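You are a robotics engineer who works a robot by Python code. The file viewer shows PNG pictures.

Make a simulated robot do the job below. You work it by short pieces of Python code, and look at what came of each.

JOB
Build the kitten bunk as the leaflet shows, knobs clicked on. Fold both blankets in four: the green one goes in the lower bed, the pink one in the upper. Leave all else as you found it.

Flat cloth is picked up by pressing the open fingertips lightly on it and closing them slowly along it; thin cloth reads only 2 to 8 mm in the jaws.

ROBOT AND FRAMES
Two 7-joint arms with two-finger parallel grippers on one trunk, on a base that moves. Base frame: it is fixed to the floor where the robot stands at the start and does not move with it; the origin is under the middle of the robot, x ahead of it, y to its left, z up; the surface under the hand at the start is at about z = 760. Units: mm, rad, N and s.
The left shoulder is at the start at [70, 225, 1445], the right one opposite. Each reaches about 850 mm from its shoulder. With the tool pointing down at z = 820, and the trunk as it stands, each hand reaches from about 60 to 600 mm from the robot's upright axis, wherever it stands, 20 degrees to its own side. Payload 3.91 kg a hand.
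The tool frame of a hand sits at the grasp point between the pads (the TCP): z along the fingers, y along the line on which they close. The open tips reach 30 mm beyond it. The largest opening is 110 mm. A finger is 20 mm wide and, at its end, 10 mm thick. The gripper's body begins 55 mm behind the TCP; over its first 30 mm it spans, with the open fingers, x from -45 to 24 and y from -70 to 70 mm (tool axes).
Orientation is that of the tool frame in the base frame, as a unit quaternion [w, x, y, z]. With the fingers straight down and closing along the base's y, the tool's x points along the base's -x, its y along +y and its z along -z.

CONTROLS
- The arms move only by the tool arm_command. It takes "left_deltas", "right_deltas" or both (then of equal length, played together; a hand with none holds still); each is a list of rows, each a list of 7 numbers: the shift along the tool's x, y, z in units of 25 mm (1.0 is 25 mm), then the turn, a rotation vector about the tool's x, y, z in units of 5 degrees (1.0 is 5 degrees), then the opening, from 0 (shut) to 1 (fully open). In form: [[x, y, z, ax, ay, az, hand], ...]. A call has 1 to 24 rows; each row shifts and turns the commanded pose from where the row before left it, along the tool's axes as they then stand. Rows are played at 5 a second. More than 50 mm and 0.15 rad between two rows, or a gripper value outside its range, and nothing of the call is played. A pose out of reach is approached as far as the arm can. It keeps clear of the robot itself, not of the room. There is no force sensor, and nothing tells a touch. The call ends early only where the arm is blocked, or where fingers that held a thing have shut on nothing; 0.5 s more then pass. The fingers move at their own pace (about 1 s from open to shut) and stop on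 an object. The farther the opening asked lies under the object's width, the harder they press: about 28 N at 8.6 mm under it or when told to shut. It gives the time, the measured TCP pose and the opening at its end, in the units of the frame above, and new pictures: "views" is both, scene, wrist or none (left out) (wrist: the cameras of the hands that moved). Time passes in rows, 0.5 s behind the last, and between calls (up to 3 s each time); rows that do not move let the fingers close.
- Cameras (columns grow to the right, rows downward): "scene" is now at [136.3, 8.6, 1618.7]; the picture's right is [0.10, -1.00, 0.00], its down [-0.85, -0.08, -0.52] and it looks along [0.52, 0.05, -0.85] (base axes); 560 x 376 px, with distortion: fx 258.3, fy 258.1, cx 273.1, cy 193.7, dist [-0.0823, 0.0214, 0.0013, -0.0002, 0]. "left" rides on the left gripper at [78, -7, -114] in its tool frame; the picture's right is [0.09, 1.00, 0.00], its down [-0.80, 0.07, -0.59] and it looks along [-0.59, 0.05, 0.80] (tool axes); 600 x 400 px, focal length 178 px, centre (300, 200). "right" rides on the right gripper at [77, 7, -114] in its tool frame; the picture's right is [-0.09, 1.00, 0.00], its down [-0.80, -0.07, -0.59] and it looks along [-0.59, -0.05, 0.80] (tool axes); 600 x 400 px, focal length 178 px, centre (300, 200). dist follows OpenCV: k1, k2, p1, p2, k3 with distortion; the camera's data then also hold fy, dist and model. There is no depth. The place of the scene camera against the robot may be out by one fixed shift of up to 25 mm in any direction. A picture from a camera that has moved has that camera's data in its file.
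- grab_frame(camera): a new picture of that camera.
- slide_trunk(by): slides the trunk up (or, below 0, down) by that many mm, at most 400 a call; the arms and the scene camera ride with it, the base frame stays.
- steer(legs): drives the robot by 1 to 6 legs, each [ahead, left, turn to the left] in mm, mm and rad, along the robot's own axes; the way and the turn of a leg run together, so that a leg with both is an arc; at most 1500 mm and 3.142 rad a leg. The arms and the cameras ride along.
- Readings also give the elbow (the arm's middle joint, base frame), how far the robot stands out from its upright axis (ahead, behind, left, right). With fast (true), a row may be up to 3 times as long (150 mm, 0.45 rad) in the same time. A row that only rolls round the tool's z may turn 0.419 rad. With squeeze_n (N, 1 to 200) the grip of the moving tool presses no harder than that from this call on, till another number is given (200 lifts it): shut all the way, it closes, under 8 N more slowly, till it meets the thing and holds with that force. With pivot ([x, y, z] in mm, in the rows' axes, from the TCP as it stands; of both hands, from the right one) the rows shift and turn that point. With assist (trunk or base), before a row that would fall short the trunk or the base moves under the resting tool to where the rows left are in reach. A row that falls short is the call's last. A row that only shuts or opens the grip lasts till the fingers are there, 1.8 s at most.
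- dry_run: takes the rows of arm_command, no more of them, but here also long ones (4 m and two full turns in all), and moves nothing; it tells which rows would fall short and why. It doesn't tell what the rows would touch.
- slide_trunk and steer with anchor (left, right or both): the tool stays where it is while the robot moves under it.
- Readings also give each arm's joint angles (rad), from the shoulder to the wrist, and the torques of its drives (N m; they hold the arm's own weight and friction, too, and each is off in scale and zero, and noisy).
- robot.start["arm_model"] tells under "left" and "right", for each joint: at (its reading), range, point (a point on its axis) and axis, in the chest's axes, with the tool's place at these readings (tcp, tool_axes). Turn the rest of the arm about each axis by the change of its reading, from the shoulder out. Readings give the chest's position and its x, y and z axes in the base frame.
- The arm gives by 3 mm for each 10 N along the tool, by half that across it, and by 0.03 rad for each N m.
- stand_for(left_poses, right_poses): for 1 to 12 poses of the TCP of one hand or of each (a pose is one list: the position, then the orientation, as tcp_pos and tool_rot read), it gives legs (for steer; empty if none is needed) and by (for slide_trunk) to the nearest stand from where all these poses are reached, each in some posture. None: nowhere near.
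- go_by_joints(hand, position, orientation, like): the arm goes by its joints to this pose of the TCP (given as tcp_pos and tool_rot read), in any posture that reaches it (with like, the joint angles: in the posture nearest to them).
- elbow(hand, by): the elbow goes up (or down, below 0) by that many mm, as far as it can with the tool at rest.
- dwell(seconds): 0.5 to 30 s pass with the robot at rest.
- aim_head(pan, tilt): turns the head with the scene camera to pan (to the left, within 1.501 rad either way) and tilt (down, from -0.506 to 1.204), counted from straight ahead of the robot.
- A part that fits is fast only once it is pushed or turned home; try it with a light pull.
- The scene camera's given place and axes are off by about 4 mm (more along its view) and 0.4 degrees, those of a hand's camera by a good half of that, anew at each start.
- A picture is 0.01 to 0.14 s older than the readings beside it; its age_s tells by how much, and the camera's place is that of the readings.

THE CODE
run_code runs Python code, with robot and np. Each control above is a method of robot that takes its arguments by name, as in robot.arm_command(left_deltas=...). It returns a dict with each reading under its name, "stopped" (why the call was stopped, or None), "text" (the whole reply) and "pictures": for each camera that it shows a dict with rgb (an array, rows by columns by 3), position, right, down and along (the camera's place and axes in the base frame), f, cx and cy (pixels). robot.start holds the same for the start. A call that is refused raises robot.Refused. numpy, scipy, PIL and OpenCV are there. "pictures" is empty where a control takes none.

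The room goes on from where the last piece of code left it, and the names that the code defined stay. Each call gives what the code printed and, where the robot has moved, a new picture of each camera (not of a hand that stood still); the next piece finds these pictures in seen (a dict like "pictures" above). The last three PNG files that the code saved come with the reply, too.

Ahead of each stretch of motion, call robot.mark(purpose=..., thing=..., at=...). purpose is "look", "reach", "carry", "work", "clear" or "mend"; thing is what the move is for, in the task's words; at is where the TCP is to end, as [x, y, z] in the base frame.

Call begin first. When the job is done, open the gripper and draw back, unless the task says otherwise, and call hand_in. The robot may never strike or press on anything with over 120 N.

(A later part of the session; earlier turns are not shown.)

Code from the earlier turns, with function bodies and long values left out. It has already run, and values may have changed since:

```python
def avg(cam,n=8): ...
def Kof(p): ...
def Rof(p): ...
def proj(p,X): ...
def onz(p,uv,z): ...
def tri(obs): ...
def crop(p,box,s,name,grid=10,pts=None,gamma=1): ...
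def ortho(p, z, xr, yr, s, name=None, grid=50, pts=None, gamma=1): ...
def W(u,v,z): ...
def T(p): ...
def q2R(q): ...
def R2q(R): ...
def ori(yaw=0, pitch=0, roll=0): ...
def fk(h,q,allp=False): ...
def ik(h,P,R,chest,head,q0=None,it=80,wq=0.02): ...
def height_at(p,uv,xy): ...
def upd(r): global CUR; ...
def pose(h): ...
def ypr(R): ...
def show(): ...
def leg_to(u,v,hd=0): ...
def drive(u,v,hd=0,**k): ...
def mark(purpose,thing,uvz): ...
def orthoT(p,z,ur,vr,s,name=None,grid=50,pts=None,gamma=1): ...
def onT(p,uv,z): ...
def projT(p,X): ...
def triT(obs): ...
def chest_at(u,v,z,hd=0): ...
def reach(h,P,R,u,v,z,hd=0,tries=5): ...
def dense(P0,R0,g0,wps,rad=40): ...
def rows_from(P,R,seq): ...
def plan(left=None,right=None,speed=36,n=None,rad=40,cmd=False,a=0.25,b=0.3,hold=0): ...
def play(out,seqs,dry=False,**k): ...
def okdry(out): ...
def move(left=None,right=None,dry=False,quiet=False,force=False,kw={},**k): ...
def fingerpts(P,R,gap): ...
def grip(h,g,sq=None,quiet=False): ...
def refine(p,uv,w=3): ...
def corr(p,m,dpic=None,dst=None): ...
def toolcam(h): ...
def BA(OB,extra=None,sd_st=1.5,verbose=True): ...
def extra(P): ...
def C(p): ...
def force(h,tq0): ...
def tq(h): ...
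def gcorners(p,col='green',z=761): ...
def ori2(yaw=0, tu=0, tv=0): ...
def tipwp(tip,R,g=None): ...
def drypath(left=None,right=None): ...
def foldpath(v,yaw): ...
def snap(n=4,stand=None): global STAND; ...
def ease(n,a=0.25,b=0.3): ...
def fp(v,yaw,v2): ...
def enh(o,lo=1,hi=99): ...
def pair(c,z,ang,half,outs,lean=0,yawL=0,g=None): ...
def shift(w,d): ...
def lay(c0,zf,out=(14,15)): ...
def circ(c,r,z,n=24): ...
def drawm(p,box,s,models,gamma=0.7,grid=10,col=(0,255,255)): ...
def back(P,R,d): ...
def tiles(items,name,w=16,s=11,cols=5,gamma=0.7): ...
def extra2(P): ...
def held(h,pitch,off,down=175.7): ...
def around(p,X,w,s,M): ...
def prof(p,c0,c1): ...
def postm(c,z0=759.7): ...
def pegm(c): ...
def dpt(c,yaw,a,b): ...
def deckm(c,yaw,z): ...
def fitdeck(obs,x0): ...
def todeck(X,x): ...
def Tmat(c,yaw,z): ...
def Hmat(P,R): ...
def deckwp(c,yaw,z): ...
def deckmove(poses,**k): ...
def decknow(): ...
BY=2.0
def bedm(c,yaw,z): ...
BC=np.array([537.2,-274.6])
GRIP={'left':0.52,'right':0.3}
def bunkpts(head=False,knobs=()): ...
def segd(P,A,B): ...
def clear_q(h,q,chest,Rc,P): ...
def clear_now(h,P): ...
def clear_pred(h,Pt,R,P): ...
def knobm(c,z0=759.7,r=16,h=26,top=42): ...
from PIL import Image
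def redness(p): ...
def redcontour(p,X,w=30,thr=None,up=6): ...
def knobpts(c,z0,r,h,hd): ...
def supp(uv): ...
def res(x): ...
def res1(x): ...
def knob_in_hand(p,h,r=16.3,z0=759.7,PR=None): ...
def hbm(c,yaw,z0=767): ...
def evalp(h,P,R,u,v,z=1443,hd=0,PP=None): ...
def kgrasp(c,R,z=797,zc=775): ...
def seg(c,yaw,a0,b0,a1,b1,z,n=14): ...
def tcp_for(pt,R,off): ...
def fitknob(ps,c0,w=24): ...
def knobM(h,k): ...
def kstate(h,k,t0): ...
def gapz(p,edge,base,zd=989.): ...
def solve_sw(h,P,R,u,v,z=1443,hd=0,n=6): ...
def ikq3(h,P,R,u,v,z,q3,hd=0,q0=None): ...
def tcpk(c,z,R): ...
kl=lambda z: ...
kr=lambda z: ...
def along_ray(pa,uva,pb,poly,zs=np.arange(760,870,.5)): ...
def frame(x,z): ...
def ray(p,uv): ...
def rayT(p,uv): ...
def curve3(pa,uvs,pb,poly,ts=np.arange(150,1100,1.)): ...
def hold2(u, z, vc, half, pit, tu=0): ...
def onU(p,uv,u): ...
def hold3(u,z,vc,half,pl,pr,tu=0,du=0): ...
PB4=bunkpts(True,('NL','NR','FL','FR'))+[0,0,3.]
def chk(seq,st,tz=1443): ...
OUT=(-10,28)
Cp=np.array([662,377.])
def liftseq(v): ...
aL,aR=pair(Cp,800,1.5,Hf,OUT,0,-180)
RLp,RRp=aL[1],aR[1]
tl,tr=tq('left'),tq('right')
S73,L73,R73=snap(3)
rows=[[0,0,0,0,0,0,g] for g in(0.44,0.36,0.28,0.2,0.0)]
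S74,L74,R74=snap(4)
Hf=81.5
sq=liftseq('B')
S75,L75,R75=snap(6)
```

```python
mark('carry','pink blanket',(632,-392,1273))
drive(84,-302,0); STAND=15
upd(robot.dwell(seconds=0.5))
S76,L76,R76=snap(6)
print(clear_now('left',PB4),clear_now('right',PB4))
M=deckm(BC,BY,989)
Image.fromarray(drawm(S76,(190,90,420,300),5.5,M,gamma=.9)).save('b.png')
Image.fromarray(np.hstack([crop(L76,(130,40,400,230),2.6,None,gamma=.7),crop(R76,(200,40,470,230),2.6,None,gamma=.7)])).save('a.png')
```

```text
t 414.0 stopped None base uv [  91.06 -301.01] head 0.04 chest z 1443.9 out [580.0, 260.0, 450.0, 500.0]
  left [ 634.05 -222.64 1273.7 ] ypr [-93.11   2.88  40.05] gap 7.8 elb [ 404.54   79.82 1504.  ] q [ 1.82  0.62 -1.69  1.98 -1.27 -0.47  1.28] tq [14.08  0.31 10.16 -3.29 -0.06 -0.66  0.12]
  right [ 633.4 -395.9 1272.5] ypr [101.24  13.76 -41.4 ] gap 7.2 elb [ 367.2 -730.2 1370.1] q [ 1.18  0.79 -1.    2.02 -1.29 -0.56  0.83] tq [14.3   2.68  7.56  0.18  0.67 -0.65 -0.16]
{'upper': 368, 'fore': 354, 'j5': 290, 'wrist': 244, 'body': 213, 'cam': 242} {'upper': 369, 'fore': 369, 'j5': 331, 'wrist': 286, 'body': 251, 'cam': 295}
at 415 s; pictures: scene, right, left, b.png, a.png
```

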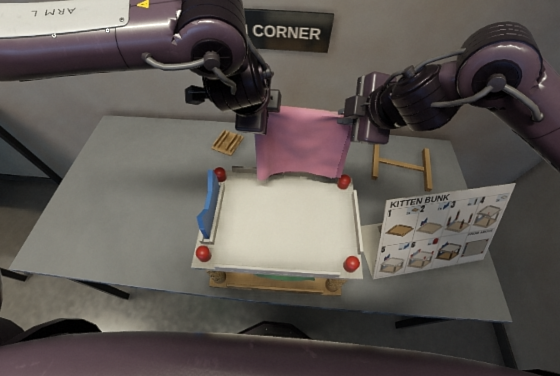

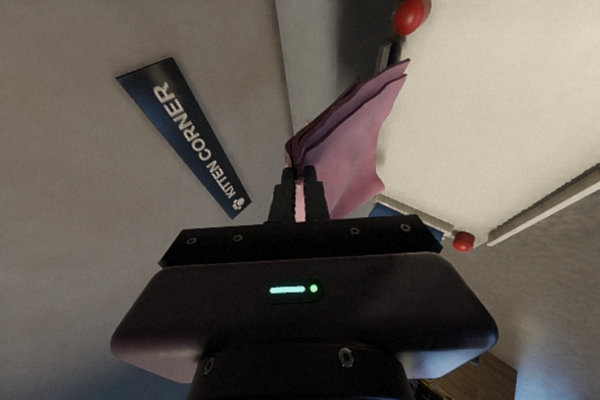

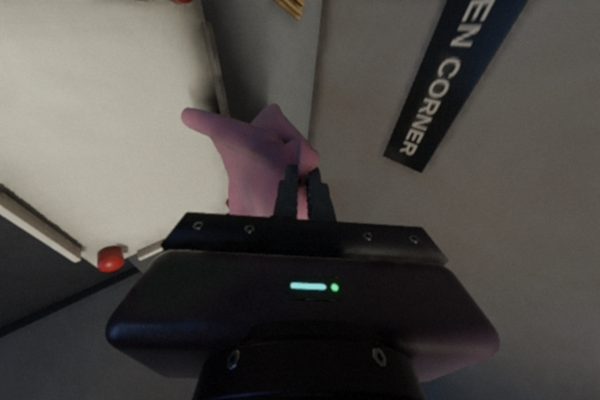

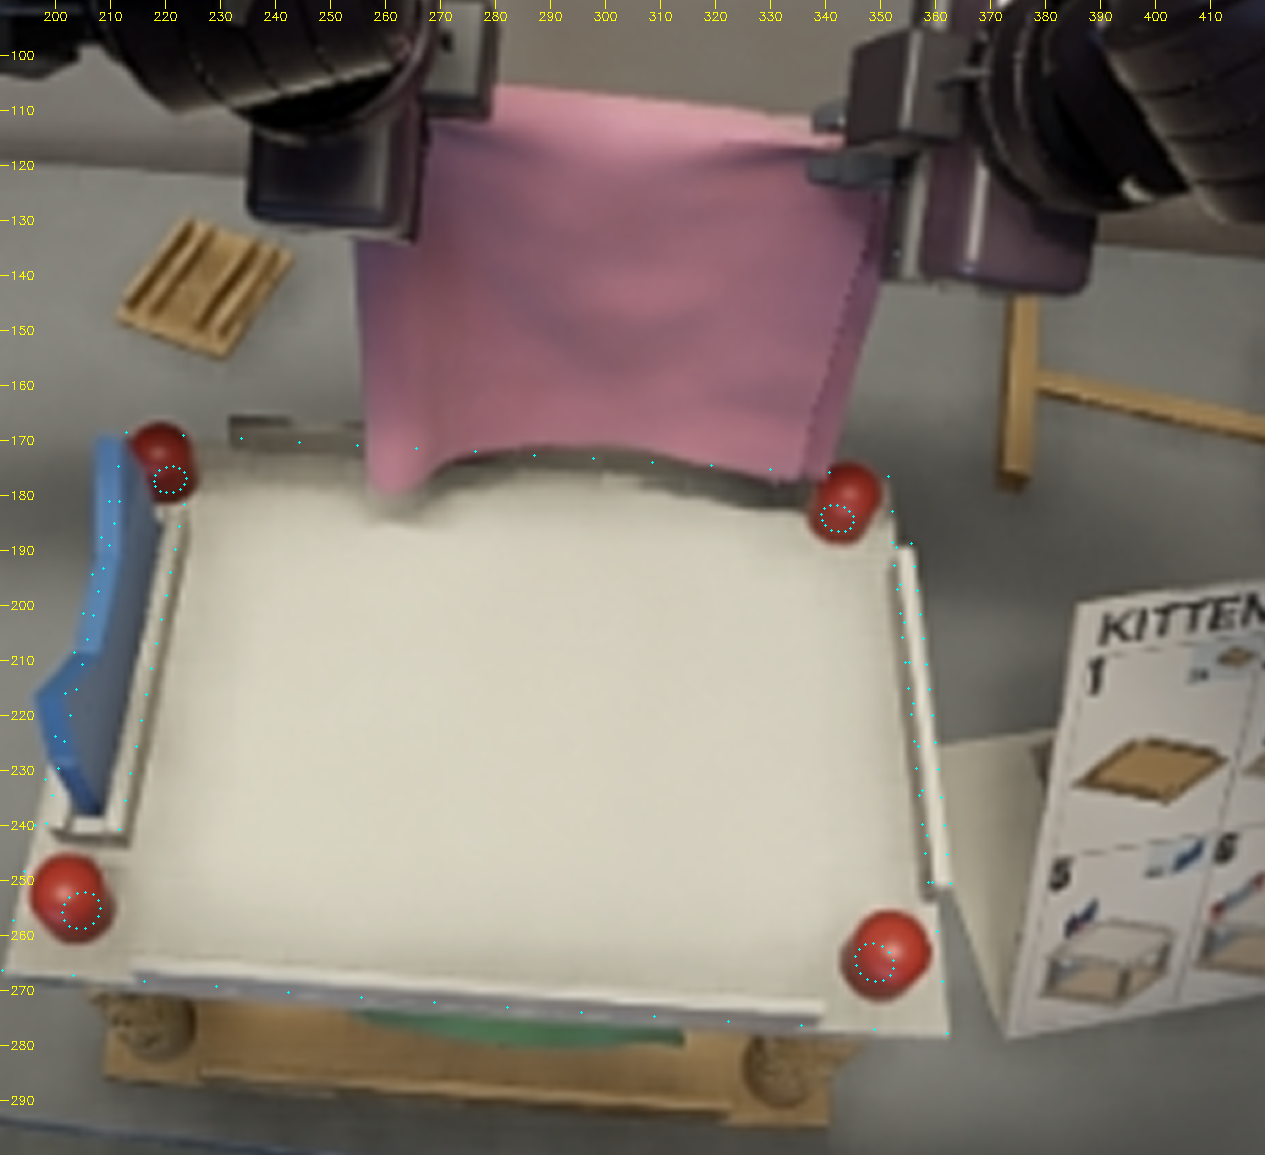

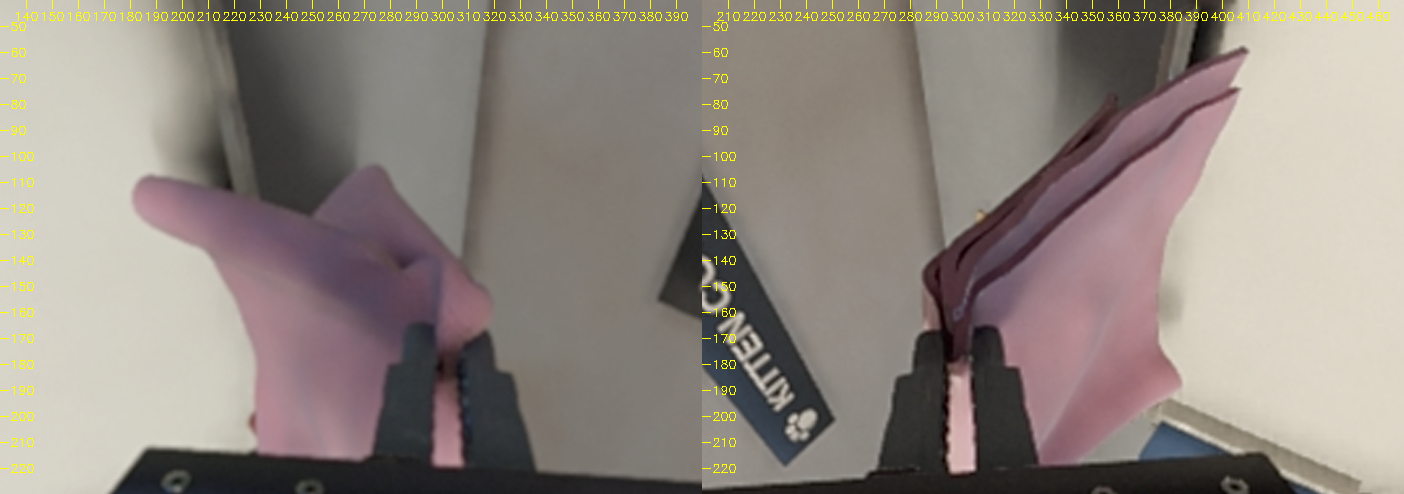

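```python
show()
```

```text
t 414.6 stopped None base uv [  91.03 -301.11] head 0.04 chest z 1443.9 out [580.0, 260.0, 450.0, 500.0]
  left [ 634.18 -222.16 1273.6 ] ypr [-93.11   2.88  40.05] gap 7.8 elb [ 404.54   79.82 1504.  ] q [ 1.82  0.62 -1.69  1.98 -1.27 -0.47  1.28] tq [13.95  0.5  10.22 -2.79 -0.06 -0.67  0.2 ]
  right [ 633.65 -395.35 1272.3 ] ypr [101.14  13.79 -41.36] gap 7.2 elb [ 367.2 -730.2 1370.1] q [ 1.18  0.79 -1.    2.02 -1.29 -0.56  0.84] tq [14.46  2.68  7.62  0.45  0.57 -0.7  -0.12]
at 415 s; pictures: none, as the robot has not moved
```

```python
S77,L77,R77=snap(4)
crop(S77,(140,60,420,330),4,'s77.png',20)
crop(L77,(0,0,600,400),2,'l77.png',50)
crop(R77,(0,0,600,400),2,'r77.png',50)
print(Hf, GRIP)
```

```text
81.5 {'left': 0.0, 'right': 0.0}
at 415 s; pictures: s77.png, l77.png, r77.png
```

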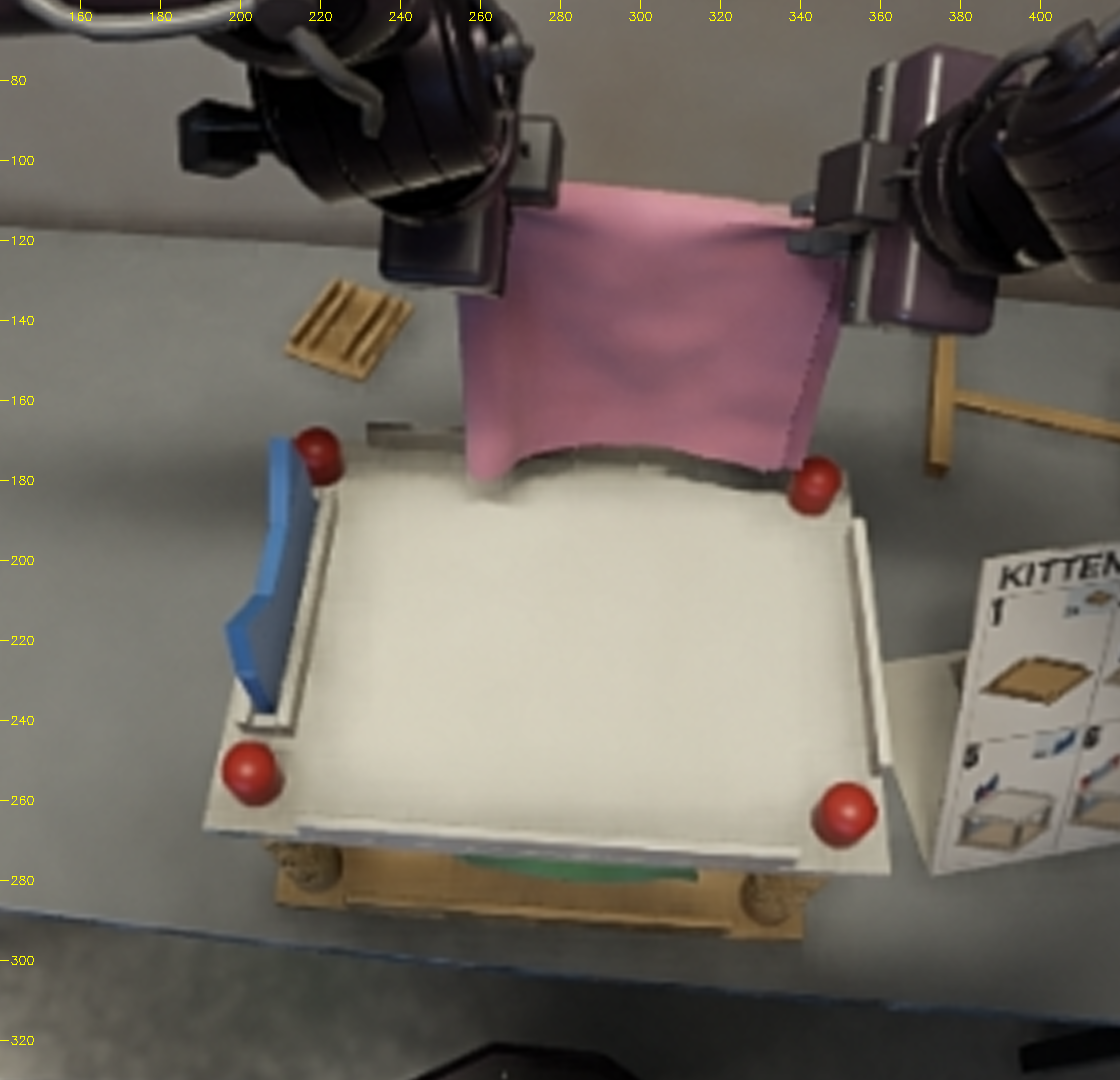

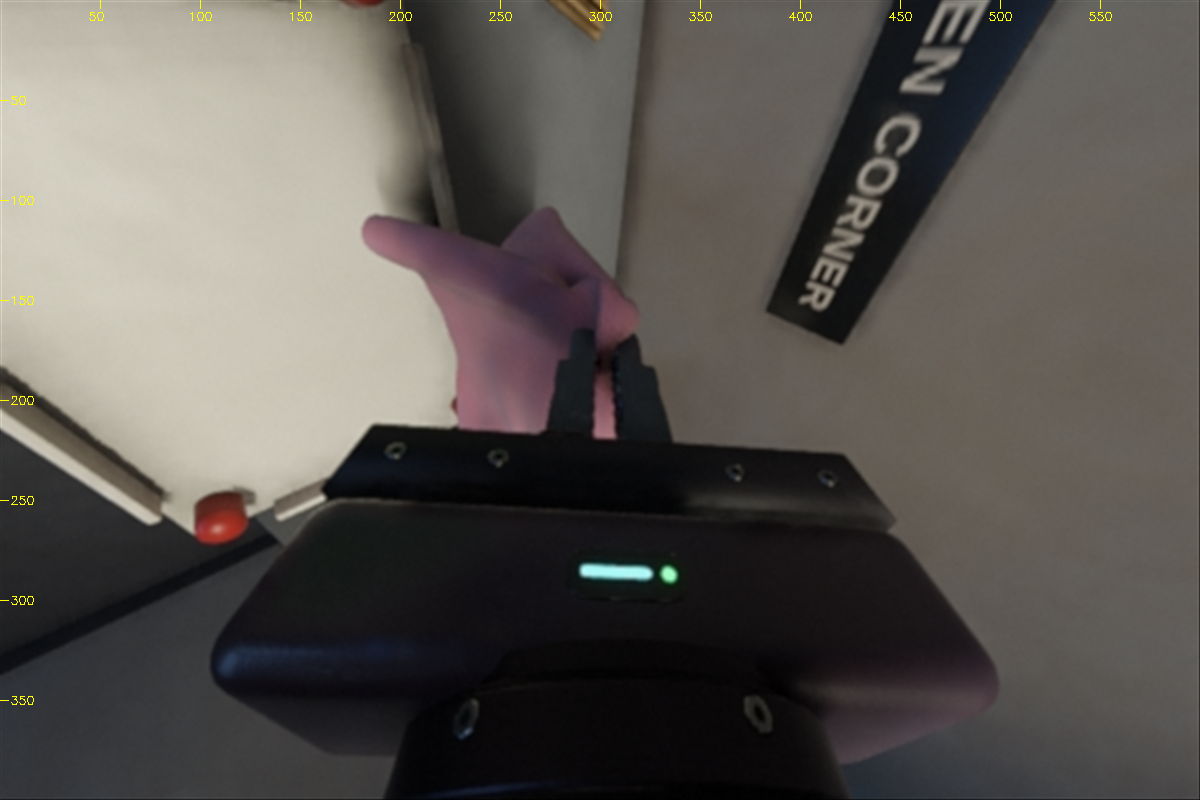

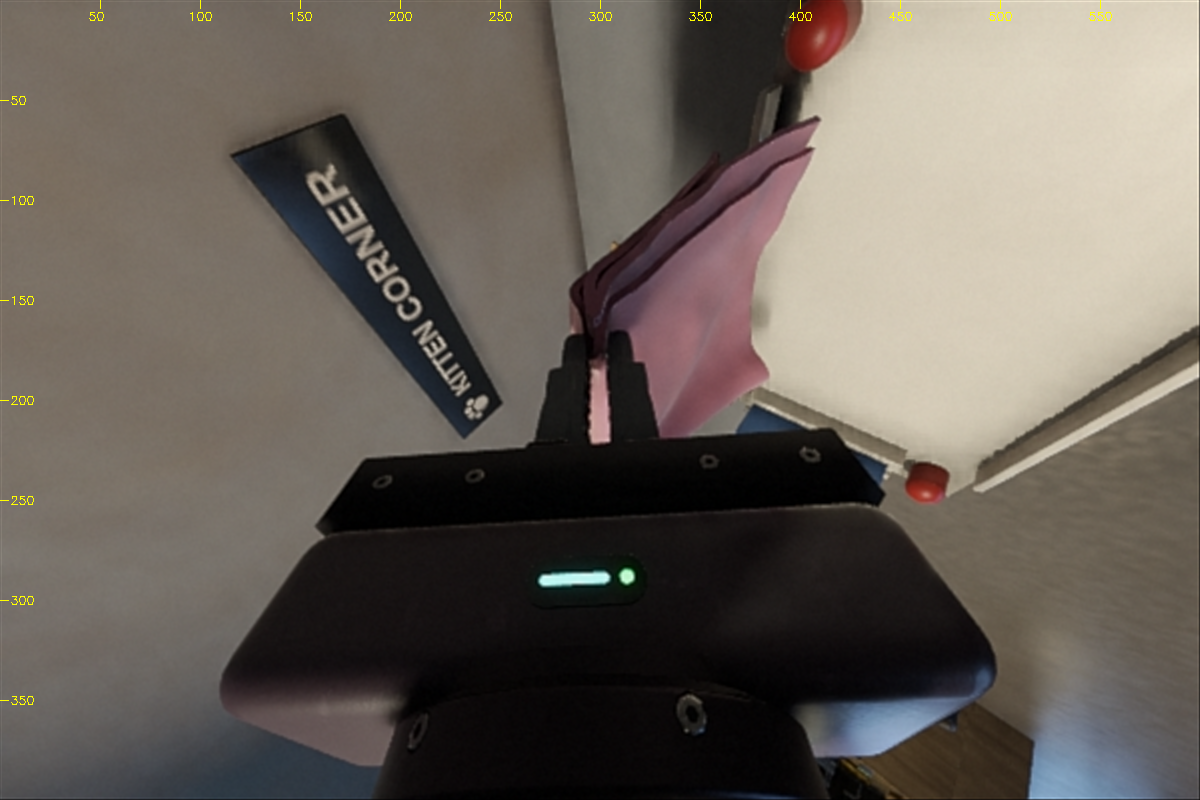

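```python
print(triT([(C(S77),(260,180)),(C(L77),(183,114)),(C(R77),(384,188))]) if False else '')
```

```text
at 415 s; pictures: none, as the robot has not moved
```

```python
print('near-left',triT([(C(S77),(260.5,180)),(C(L77),(183,114)),(C(R77),(384,188))]))
print('near-right',triT([(C(S77),(336,177)),(C(R77),(406,75))]))
print('near-right2',triT([(C(S77),(340,177)),(C(R77),(409,59))]))
for nm,p,uv in(('far-left',L77,(274,104)),('far-right',R77,(358,77)),('top-left',L77,(317,158)),('top-right',R77,(287,146))):
    o,d=rayT(p,uv); print(nm,[ (o+d*(z-o[2])/d[2]).round() for z in (1240,1100,1080,1060)])
seq=[pair((640,-303),1178,91,Hf,(5,17),39,-180),pair((603,-302),1150,92,Hf,(6,16),38,-180),pair((525,-301),1088,92,Hf,(6,16),40,-180),pair((467,-300),1036,92,Hf,(6,16),42,-180),pair((445,-300),1018,92,Hf,(6,16),45,-180)]
move(left=[s[0] for s in seq],right=[s[1] for s in seq],speed=20,dry=True)
chk(seq,(91,-301))
```

```text
near-left (array([ 602.76, -216.37, 1064.52]), [array([-0.9, -0.4]), array([-1.6,  1.4]), array([-0.5, -0.9])])
near-right (array([ 628.72, -412.58, 1071.56]), [array([-0.4, -0.6]), array([ 1.7, -1.1])])
near-right2 (array([ 633.38, -425.06, 1065.46]), [array([-0.2, -0.3]), array([ 0.8, -0.6])])
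far-left [array([ 631., -166., 1240.]), array([ 723., -204., 1100.]), array([ 737., -210., 1080.]), array([ 750., -215., 1060.])]
far-right [array([ 614., -469., 1240.]), array([ 677., -412., 1100.]), array([ 685., -404., 1080.]), array([ 694., -396., 1060.])]
top-left [array([ 683., -220., 1240.]), array([ 839., -325., 1100.]), array([ 861., -340., 1080.]), array([ 884., -355., 1060.])]
top-right [array([ 672., -405., 1240.]), array([ 823., -251., 1100.]), array([ 845., -229., 1080.]), array([ 866., -207., 1060.])]
rows 21 every row is in reach
  [ 624. -394. 1200.]: left [None, 152, 152] q=[ 1.79  0.6  -1.9   2.01 -1.09 -0.58  1.32] right [185, 185, 185] q=[ 1.3   0.89 -1.4   2.04 -0.94 -0.57  0.76] 
  [ 588. -392. 1173.]: left [None, 126, 126] q=[ 1.71  0.62 -1.9   2.11 -1.11 -0.67  1.39] right [148, 148, 148] q=[ 1.2   0.92 -1.4   2.13 -0.92 -0.65  0.75] 
  [ 510. -391. 1110.]: left [None, 80, 80] q=[ 1.43  0.63 -1.9   2.24 -1.16 -1.04  1.48] right [73, 73, 73] q=[ 0.81  1.05 -1.4   2.29 -0.47 -0.9   0.34] 
  [ 451. -390. 1057.]: left [41, None, None] q=[-0.35  0.42 -0.9   2.25  0.99 -0.89 -1.65] right [39, 39, 39] q=[ 0.33  1.04 -1.4   2.3   0.33 -0.89 -0.45] 
  [ 428. -390. 1038.]: left [37, 37, None] q=[ 0.01  0.67 -1.4   2.19  1.24 -0.88 -1.36] right [35, 35, 35] q=[ 0.14  0.99 -1.4   2.26  0.63 -0.78 -0.75]
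at 415 s; pictures: scene
```

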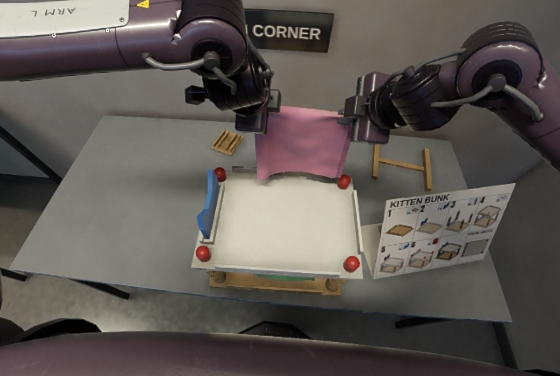

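```python
seq=[pair((728,-299),1232,91,Hf,(5,17),39,-180),pair((750,-296),1190,92,Hf,(6,16),38,-180),pair((715,-296),1168,92,Hf,(6,16),38,-180),pair((625,-297),1138,92,Hf,(6,16),38,-180),pair((525,-298),1082,92,Hf,(6,16),40,-180)]
chk(seq,(91,-301))
ok=move(left=[s[0] for s in seq],right=[s[1] for s in seq],speed=22,rad=25,dry=True)
if ok:
    mark('carry','pink blanket into the upper bed',seq[-1][0][0])
    move(left=[s[0] for s in seq],right=[s[1] for s in seq],speed=22,rad=25)
    S78,L78,R78=snap(3)
    crop(S78,(140,60,420,330),4,'s78.png',20)
    crop(L78,(0,0,600,400),2,'l78.png',50)
    crop(R78,(0,0,600,400),2,'r78.png',50)
```

```text
[ 712. -390. 1254.]: left [None, 187, 187] q=[ 1.89  0.53 -1.9   1.72 -1.02 -0.35  1.13] right [216, 216, 216] q=[ 1.47  0.73 -1.4   1.72 -1.01 -0.38  0.71] 
  [ 735. -386. 1213.]: left [156, 156, 156] q=[ 1.41  0.56 -1.4   1.57 -1.14 -0.61  0.8 ] right [174, 174, 174] q=[ 1.38  0.67 -1.4   1.58 -0.93 -0.39  0.58] 
  [ 700. -386. 1191.]: left [136, 136, 136] q=[ 1.35  0.61 -1.4   1.7  -1.15 -0.68  0.87] right [160, 160, 160] q=[ 1.31  0.73 -1.4   1.72 -0.9  -0.47  0.61] 
  [ 610. -387. 1161.]: left [None, 118, 118] q=[ 1.67  0.64 -1.9   2.03 -1.03 -0.67  1.27] right [149, 149, 149] q=[ 1.18  0.88 -1.4   2.04 -0.87 -0.64  0.68] 
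  [ 510. -388. 1104.]: left [None, 73, 73] q=[ 1.4   0.66 -1.9   2.23 -1.1  -1.06  1.4 ] right [69, 69, 69] q=[ 0.79  1.03 -1.4   2.28 -0.43 -0.91  0.31] 
rows 22 every row is in reach
rows 22
t 419.8 stopped None base uv [  91.03 -301.11] head 0.04 chest z 1446.9 out [450.0, 260.0, 460.0, 540.0]
  left [ 503.37 -214.99 1104.5 ] ypr [-91.84   4.4   40.08] gap 7.8 elb [ 403.72   88.33 1409.  ] q [ 1.45  0.65 -1.95  2.22 -1.05 -1.04  1.39] tq [11.34  0.43  8.11  0.82  0.08 -0.59  0.14]
  right [ 509.54 -387.91 1104.5 ] ypr [102.39  12.4  -41.12] gap 7.2 elb [ 279.14 -772.83 1321.  ] q [ 0.74  1.01 -1.35  2.26 -0.43 -0.91  0.28] tq [10.13  4.52  5.99  4.04  0.78 -0.34 -0.03]
at 420 s; pictures: scene, right, left, s78.png, l78.png, r78.png
```

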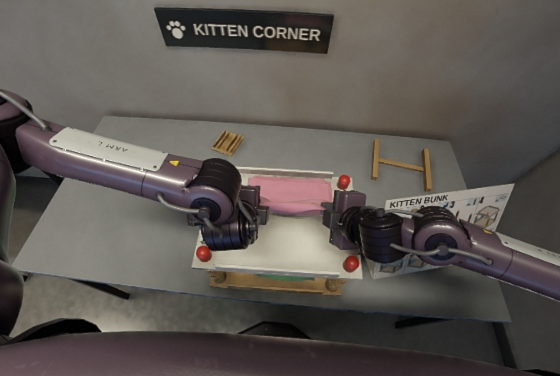

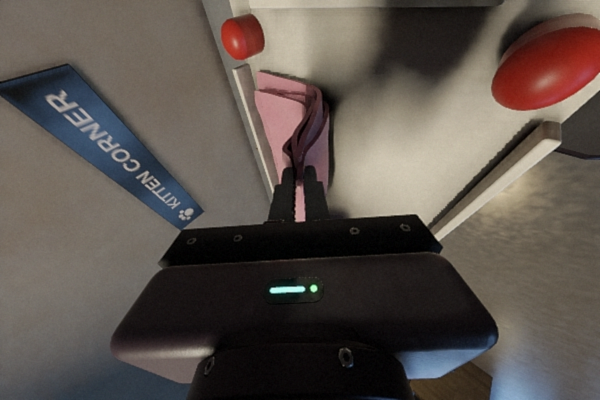

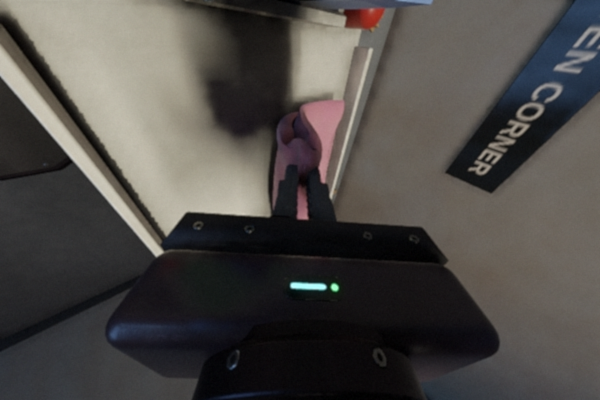

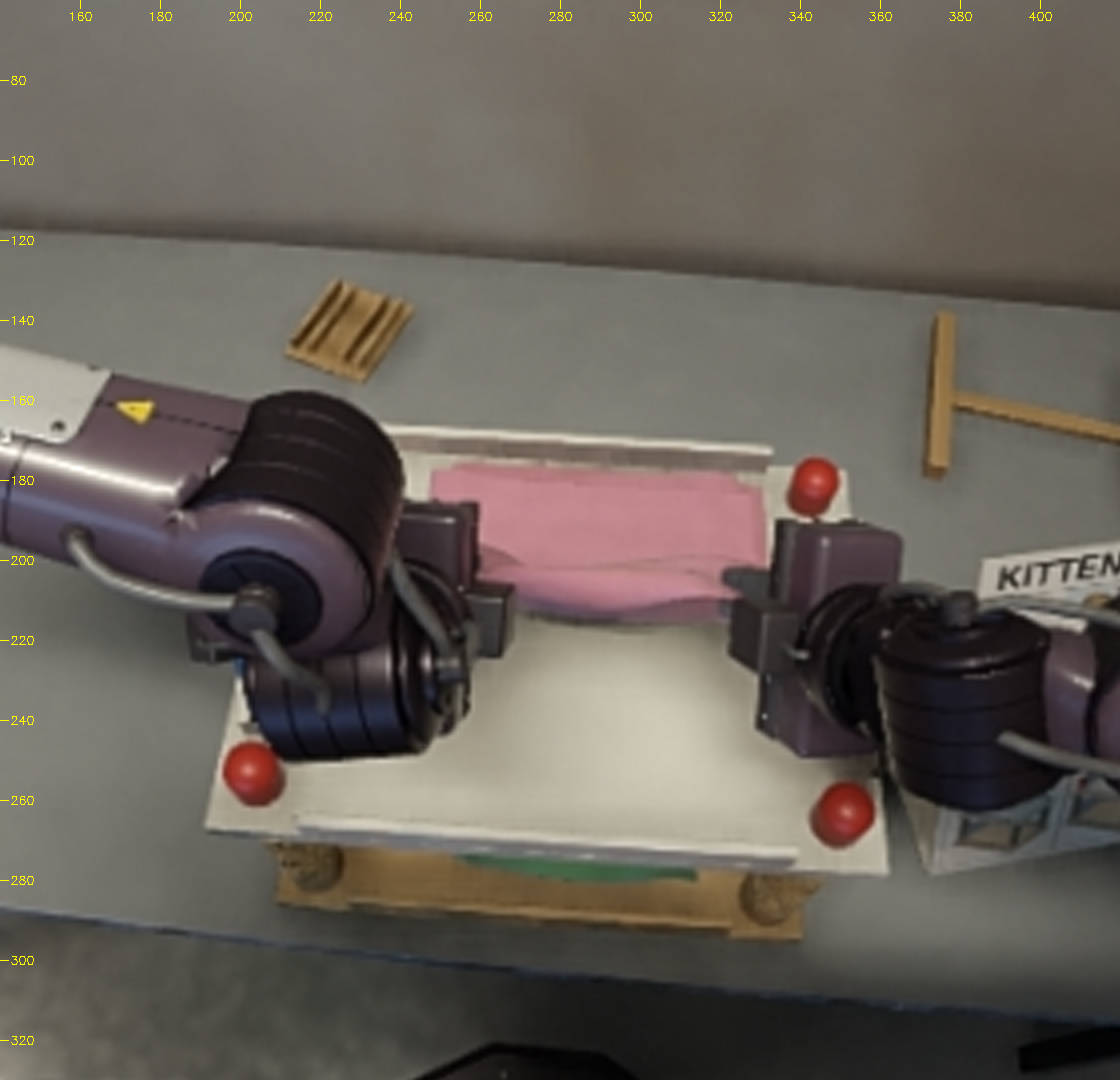

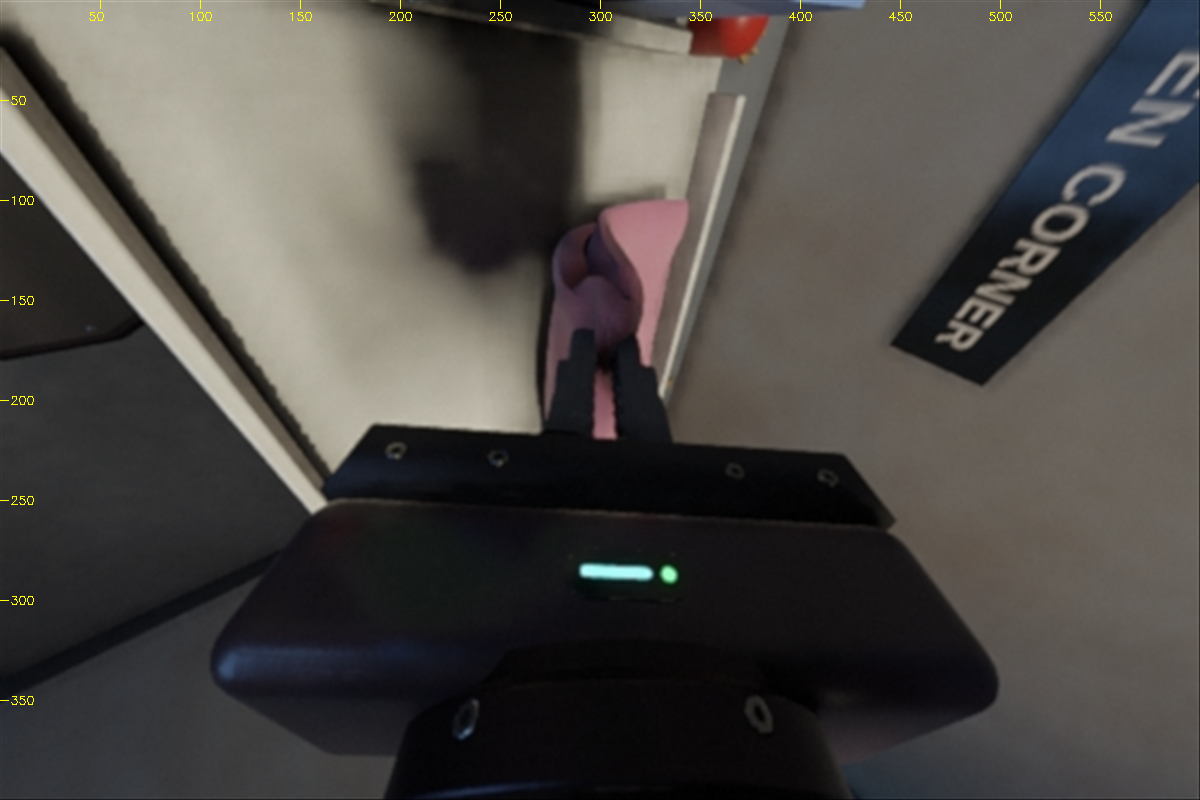

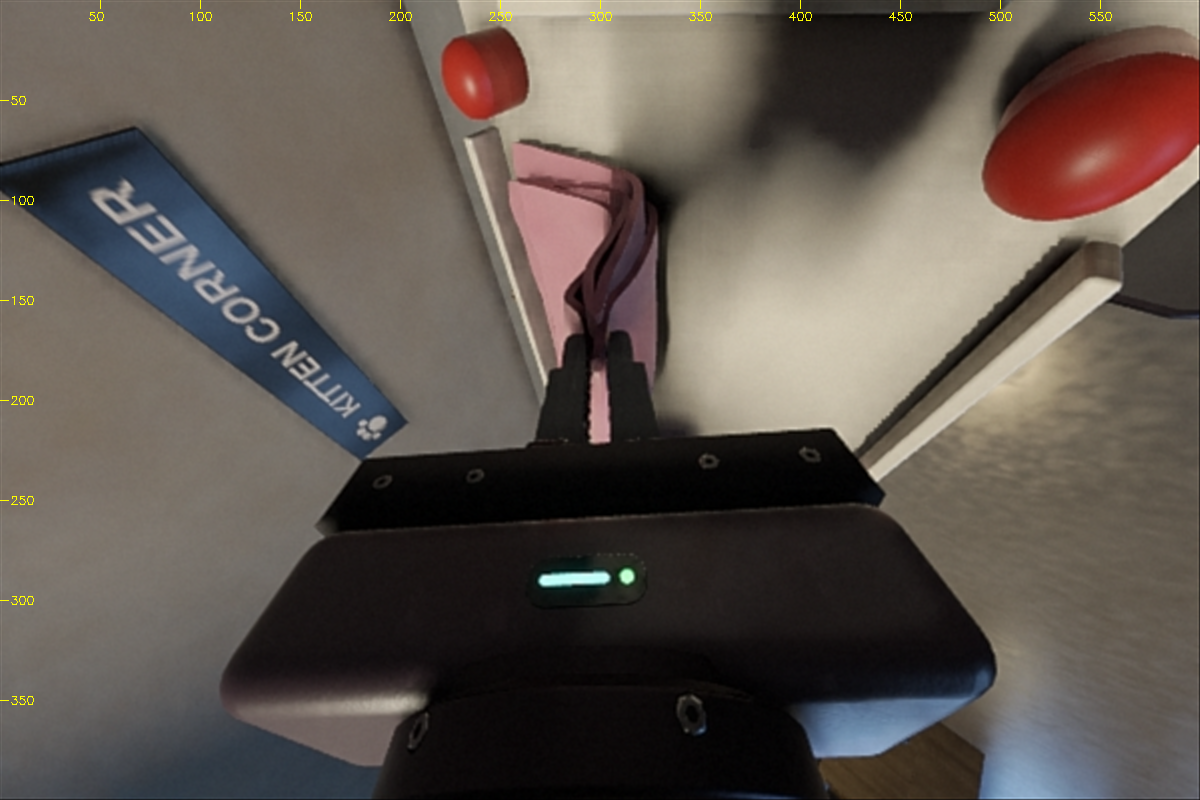

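```python
seq=[pair((467,-298),1036,92,Hf,(6,16),42,-180),pair((446,-298),1018,92,Hf,(6,16),45,-180)]
ok=move(left=[s[0] for s in seq],right=[s[1] for s in seq],speed=14,rad=25,dry=True,cmd=True)
if ok:
    mark('carry','pink blanket into the upper bed',seq[-1][0][0])
    move(left=[s[0] for s in seq],right=[s[1] for s in seq],speed=14,rad=25,cmd=True)
    S79,L79,R79=snap(3)
    crop(S79,(160,120,400,320),5,'s79.png',20)
    crop(L79,(0,0,600,400),2,'l79.png',50)
    crop(R79,(0,0,600,400),2,'r79.png',50)
    print([clear_now(h,PB4) for h in('left','right')])
```

```text
rows 10 every row is in reach
rows 10
t 422.1 stopped None base uv [  91.03 -301.11] head 0.04 chest z 1444.1 out [420.0, 260.0, 420.0, 530.0]
  left [ 422.49 -215.02 1039.3 ] ypr [-92.21   4.31  45.27] gap 7.8 elb [ 423.99   40.43 1376.  ] q [ 1.37  0.46 -2.31  2.23 -0.77 -1.42  1.45] tq [ 9.32  0.07  5.35  3.63  0.08 -0.56  0.15]
  right [ 429.38 -388.33 1039.1 ] ypr [103.85  11.38 -45.98] gap 7.2 elb [ 250.35 -768.2  1288.  ] q [ 0.56  0.99 -1.81  2.25  0.69 -0.84 -0.57] tq [5.99 4.69 3.3  5.63 0.89 0.28 0.  ]
[{'upper': 252, 'fore': 163, 'j5': 135, 'wrist': 66, 'body': 39, 'cam': 84}, {'upper': 371, 'fore': 178, 'j5': 128, 'wrist': 63, 'body': 37, 'cam': 72}]
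at 422 s; pictures: scene, right, left, s79.png, l79.png, r79.png
```

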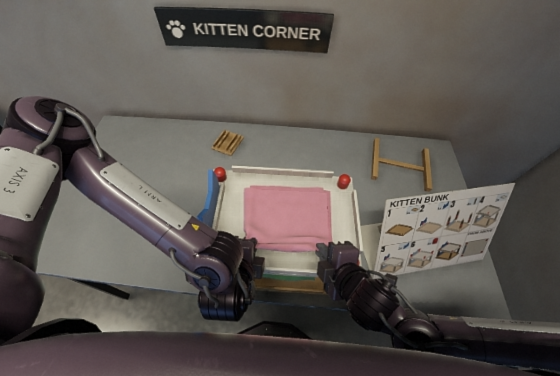

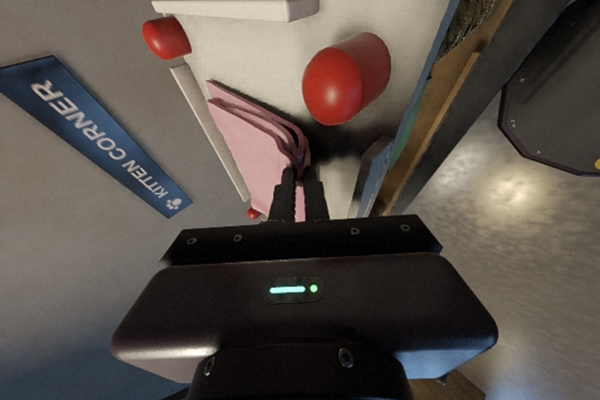

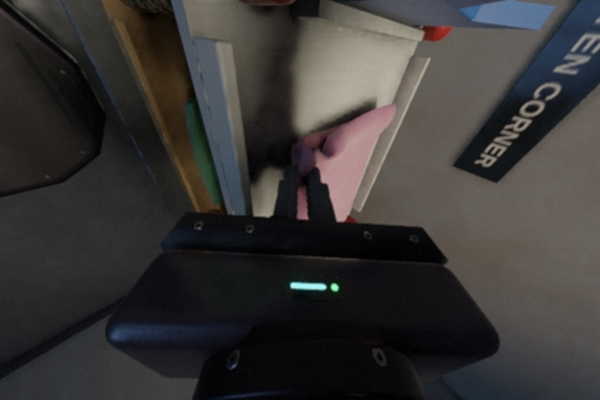

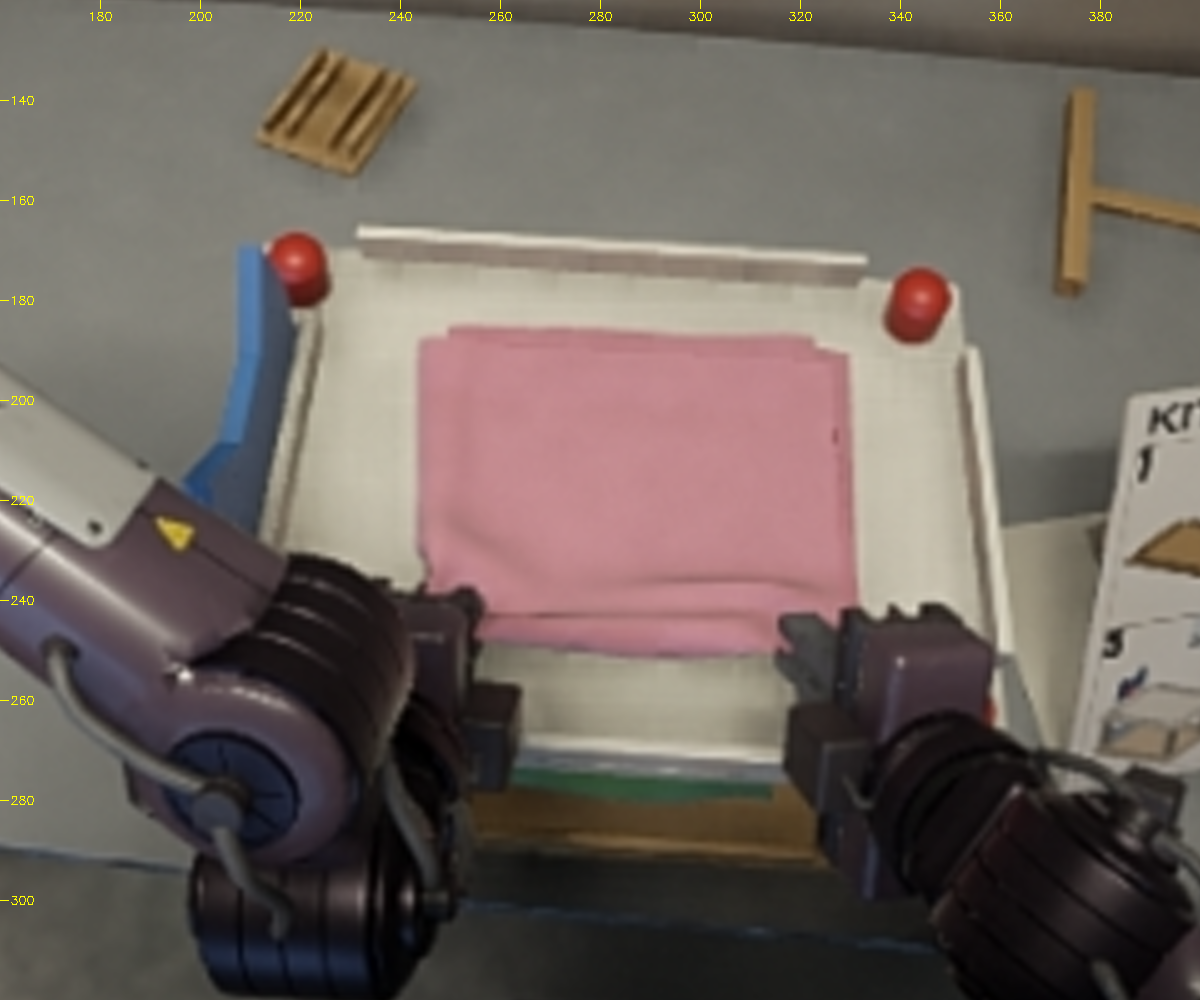

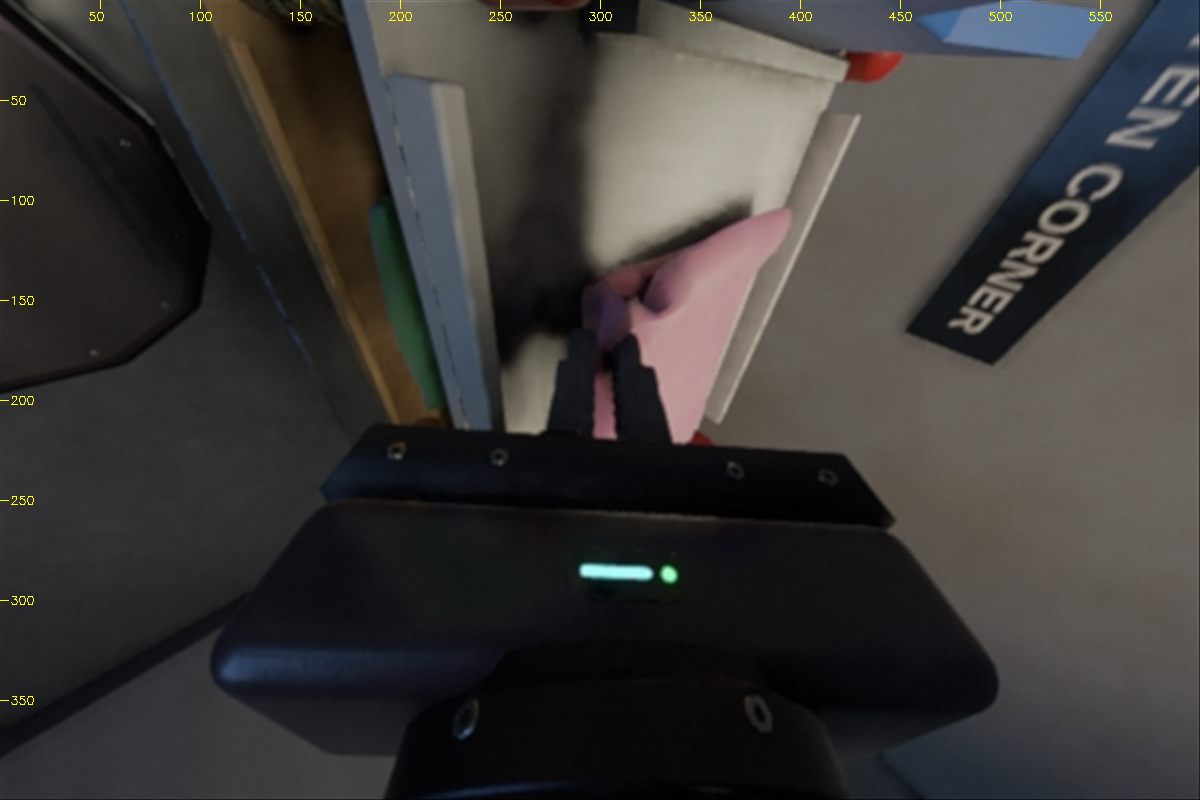

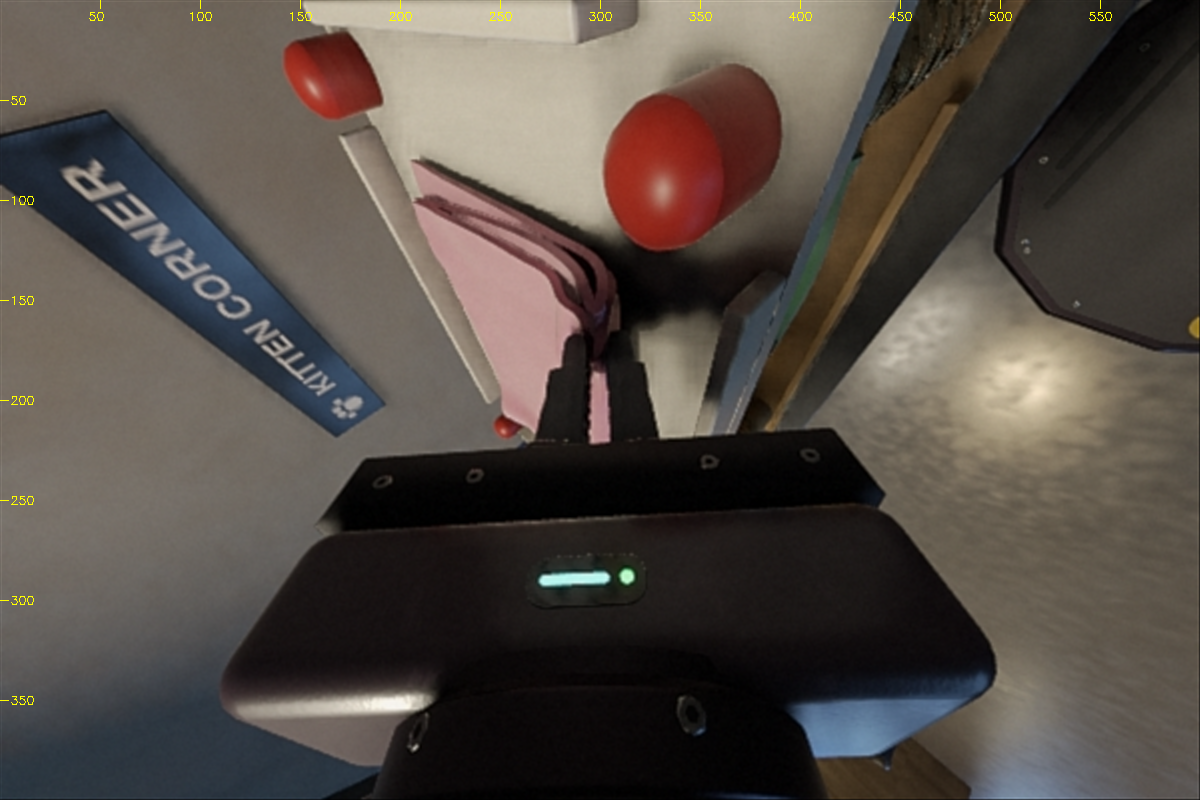

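```python
v=-298; zf=990
seq=[pair((444,v),zf+29,92,Hf,(6,16),45,-180,0.0),pair((442,v),zf+34,92,Hf,(6,16),45,-180,0.22),pair((433,v),zf+48,92,Hf+2,(6,16),45,-180,0.32),pair((415,v),zf+108,92,Hf+25,(6,16),42,-180,0.45),pair((420,v),zf+185,92,Hf+85,(6,16),38,-180,0.6)]
kw=dict(left=[s[0] for s in seq],right=[s[1] for s in seq],n=16,cmd=True,a=0.6,b=0.25,rad=5)
out,sq=plan(**kw)
for x in sq['left']: print(T(x[0]).round(),round(x[2],2))
ok=move(dry=True,**kw)
```

```text
[ 421. -214. 1040.] 0.0
[ 419. -214. 1043.] 0.14
[ 415. -214. 1049.] 0.25
[ 410. -212. 1057.] 0.3
[ 407. -209. 1067.] 0.34
[ 403. -205. 1079.] 0.36
[ 399. -199. 1093.] 0.39
[ 395. -194. 1108.] 0.42
[ 391. -187. 1123.] 0.45
[ 392. -177. 1136.] 0.48
[ 393. -166. 1150.] 0.51
[ 394. -156. 1164.] 0.53
[ 394. -146. 1177.] 0.56
[ 395. -137. 1188.] 0.58
[ 396. -131. 1196.] 0.59
[ 396. -129. 1199.] 0.6
rows 16 left hand would fall short: row 9, 10, 11, 12, 13, 14, 15, 16 (row 9: the arm would meet the robot's body; short by 17.0 mm and 0.017 rad; the last pose is in reach with the trunk moved by -300.0 mm; with assist the robot looks for a place from which the rows are in reach)
right hand would fall short: row 9, 10, 11, 12, 13, 14, 15 (row 9: joint 3, 4 at its end (1 is at the shoulder); short by 16.0 mm and 0.017 rad; the last pose is in reach with the trunk moved by -300.0 mm; with assist the robot looks for a place from which the rows are in reach)
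at 422 s; pictures: scene
```

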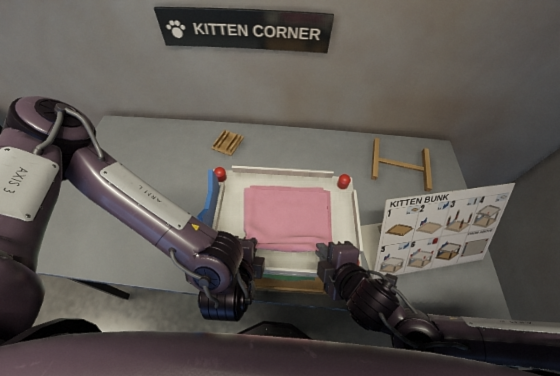

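```python
seq=[pair((444,v),zf+29,92,Hf,(6,16),45,-180,0.0),pair((442,v),zf+34,92,Hf,(6,16),45,-180,0.22),pair((434,v),zf+48,92,Hf+2,(6,16),45,-180,0.32),pair((428,v),zf+100,92,Hf+14,(6,16),42,-180,0.45)]
kw=dict(left=[s[0] for s in seq],right=[s[1] for s in seq],n=12,cmd=True,a=0.7,b=0.2,rad=5)
out,sq=plan(**kw)
for x in sq['left']: print(T(x[0]).round(),round(x[2],2))
ok=move(dry=True,**kw)
if ok:
    mark('clear','pink blanket',seq[-1][0][0])
    move(**kw)
    S80,L80,R80=snap(3)
    crop(S80,(160,120,400,320),5,'s80.png',20)
    crop(L80,(0,0,600,400),2,'l80.png',50)
    crop(R80,(0,0,600,400),2,'r80.png',50)
```

```text
[ 421. -214. 1040.] 0.0
[ 419. -214. 1041.] 0.06
[ 418. -214. 1045.] 0.22
[ 415. -213. 1050.] 0.26
[ 411. -212. 1057.] 0.3
[ 409. -211. 1064.] 0.33
[ 408. -209. 1073.] 0.35
[ 408. -207. 1083.] 0.38
[ 407. -205. 1092.] 0.4
[ 406. -203. 1101.] 0.42
[ 405. -201. 1109.] 0.44
[ 405. -200. 1112.] 0.45
rows 12 every row is in reach
rows 12
t 425.8 stopped None base uv [  91.03 -301.11] head 0.04 chest z 1444.1 out [370.0, 260.0, 520.0, 560.0]
  left [ 404.97 -200.06 1112.2 ] ypr [-92.12   4.48  42.25] gap 49.8 elb [ 319.37  148.25 1333.9 ] q [ 0.99  0.92 -1.77  2.5  -0.72 -1.44  0.87] tq [ 7.17  1.01  5.68  5.12  0.63 -0.42  0.11]
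  right [ 412.47 -401.6  1111.4 ] ypr [102.92  11.74 -43.36] gap 49.0 elb [ 232.65 -795.55 1329.  ] q [ 0.6   1.16 -1.74  2.51  0.55 -0.98 -0.52] tq [4.97 3.65 2.92 6.43 0.71 0.6  0.  ]
at 426 s; pictures: scene, right, left, s80.png, l80.png, r80.png
```

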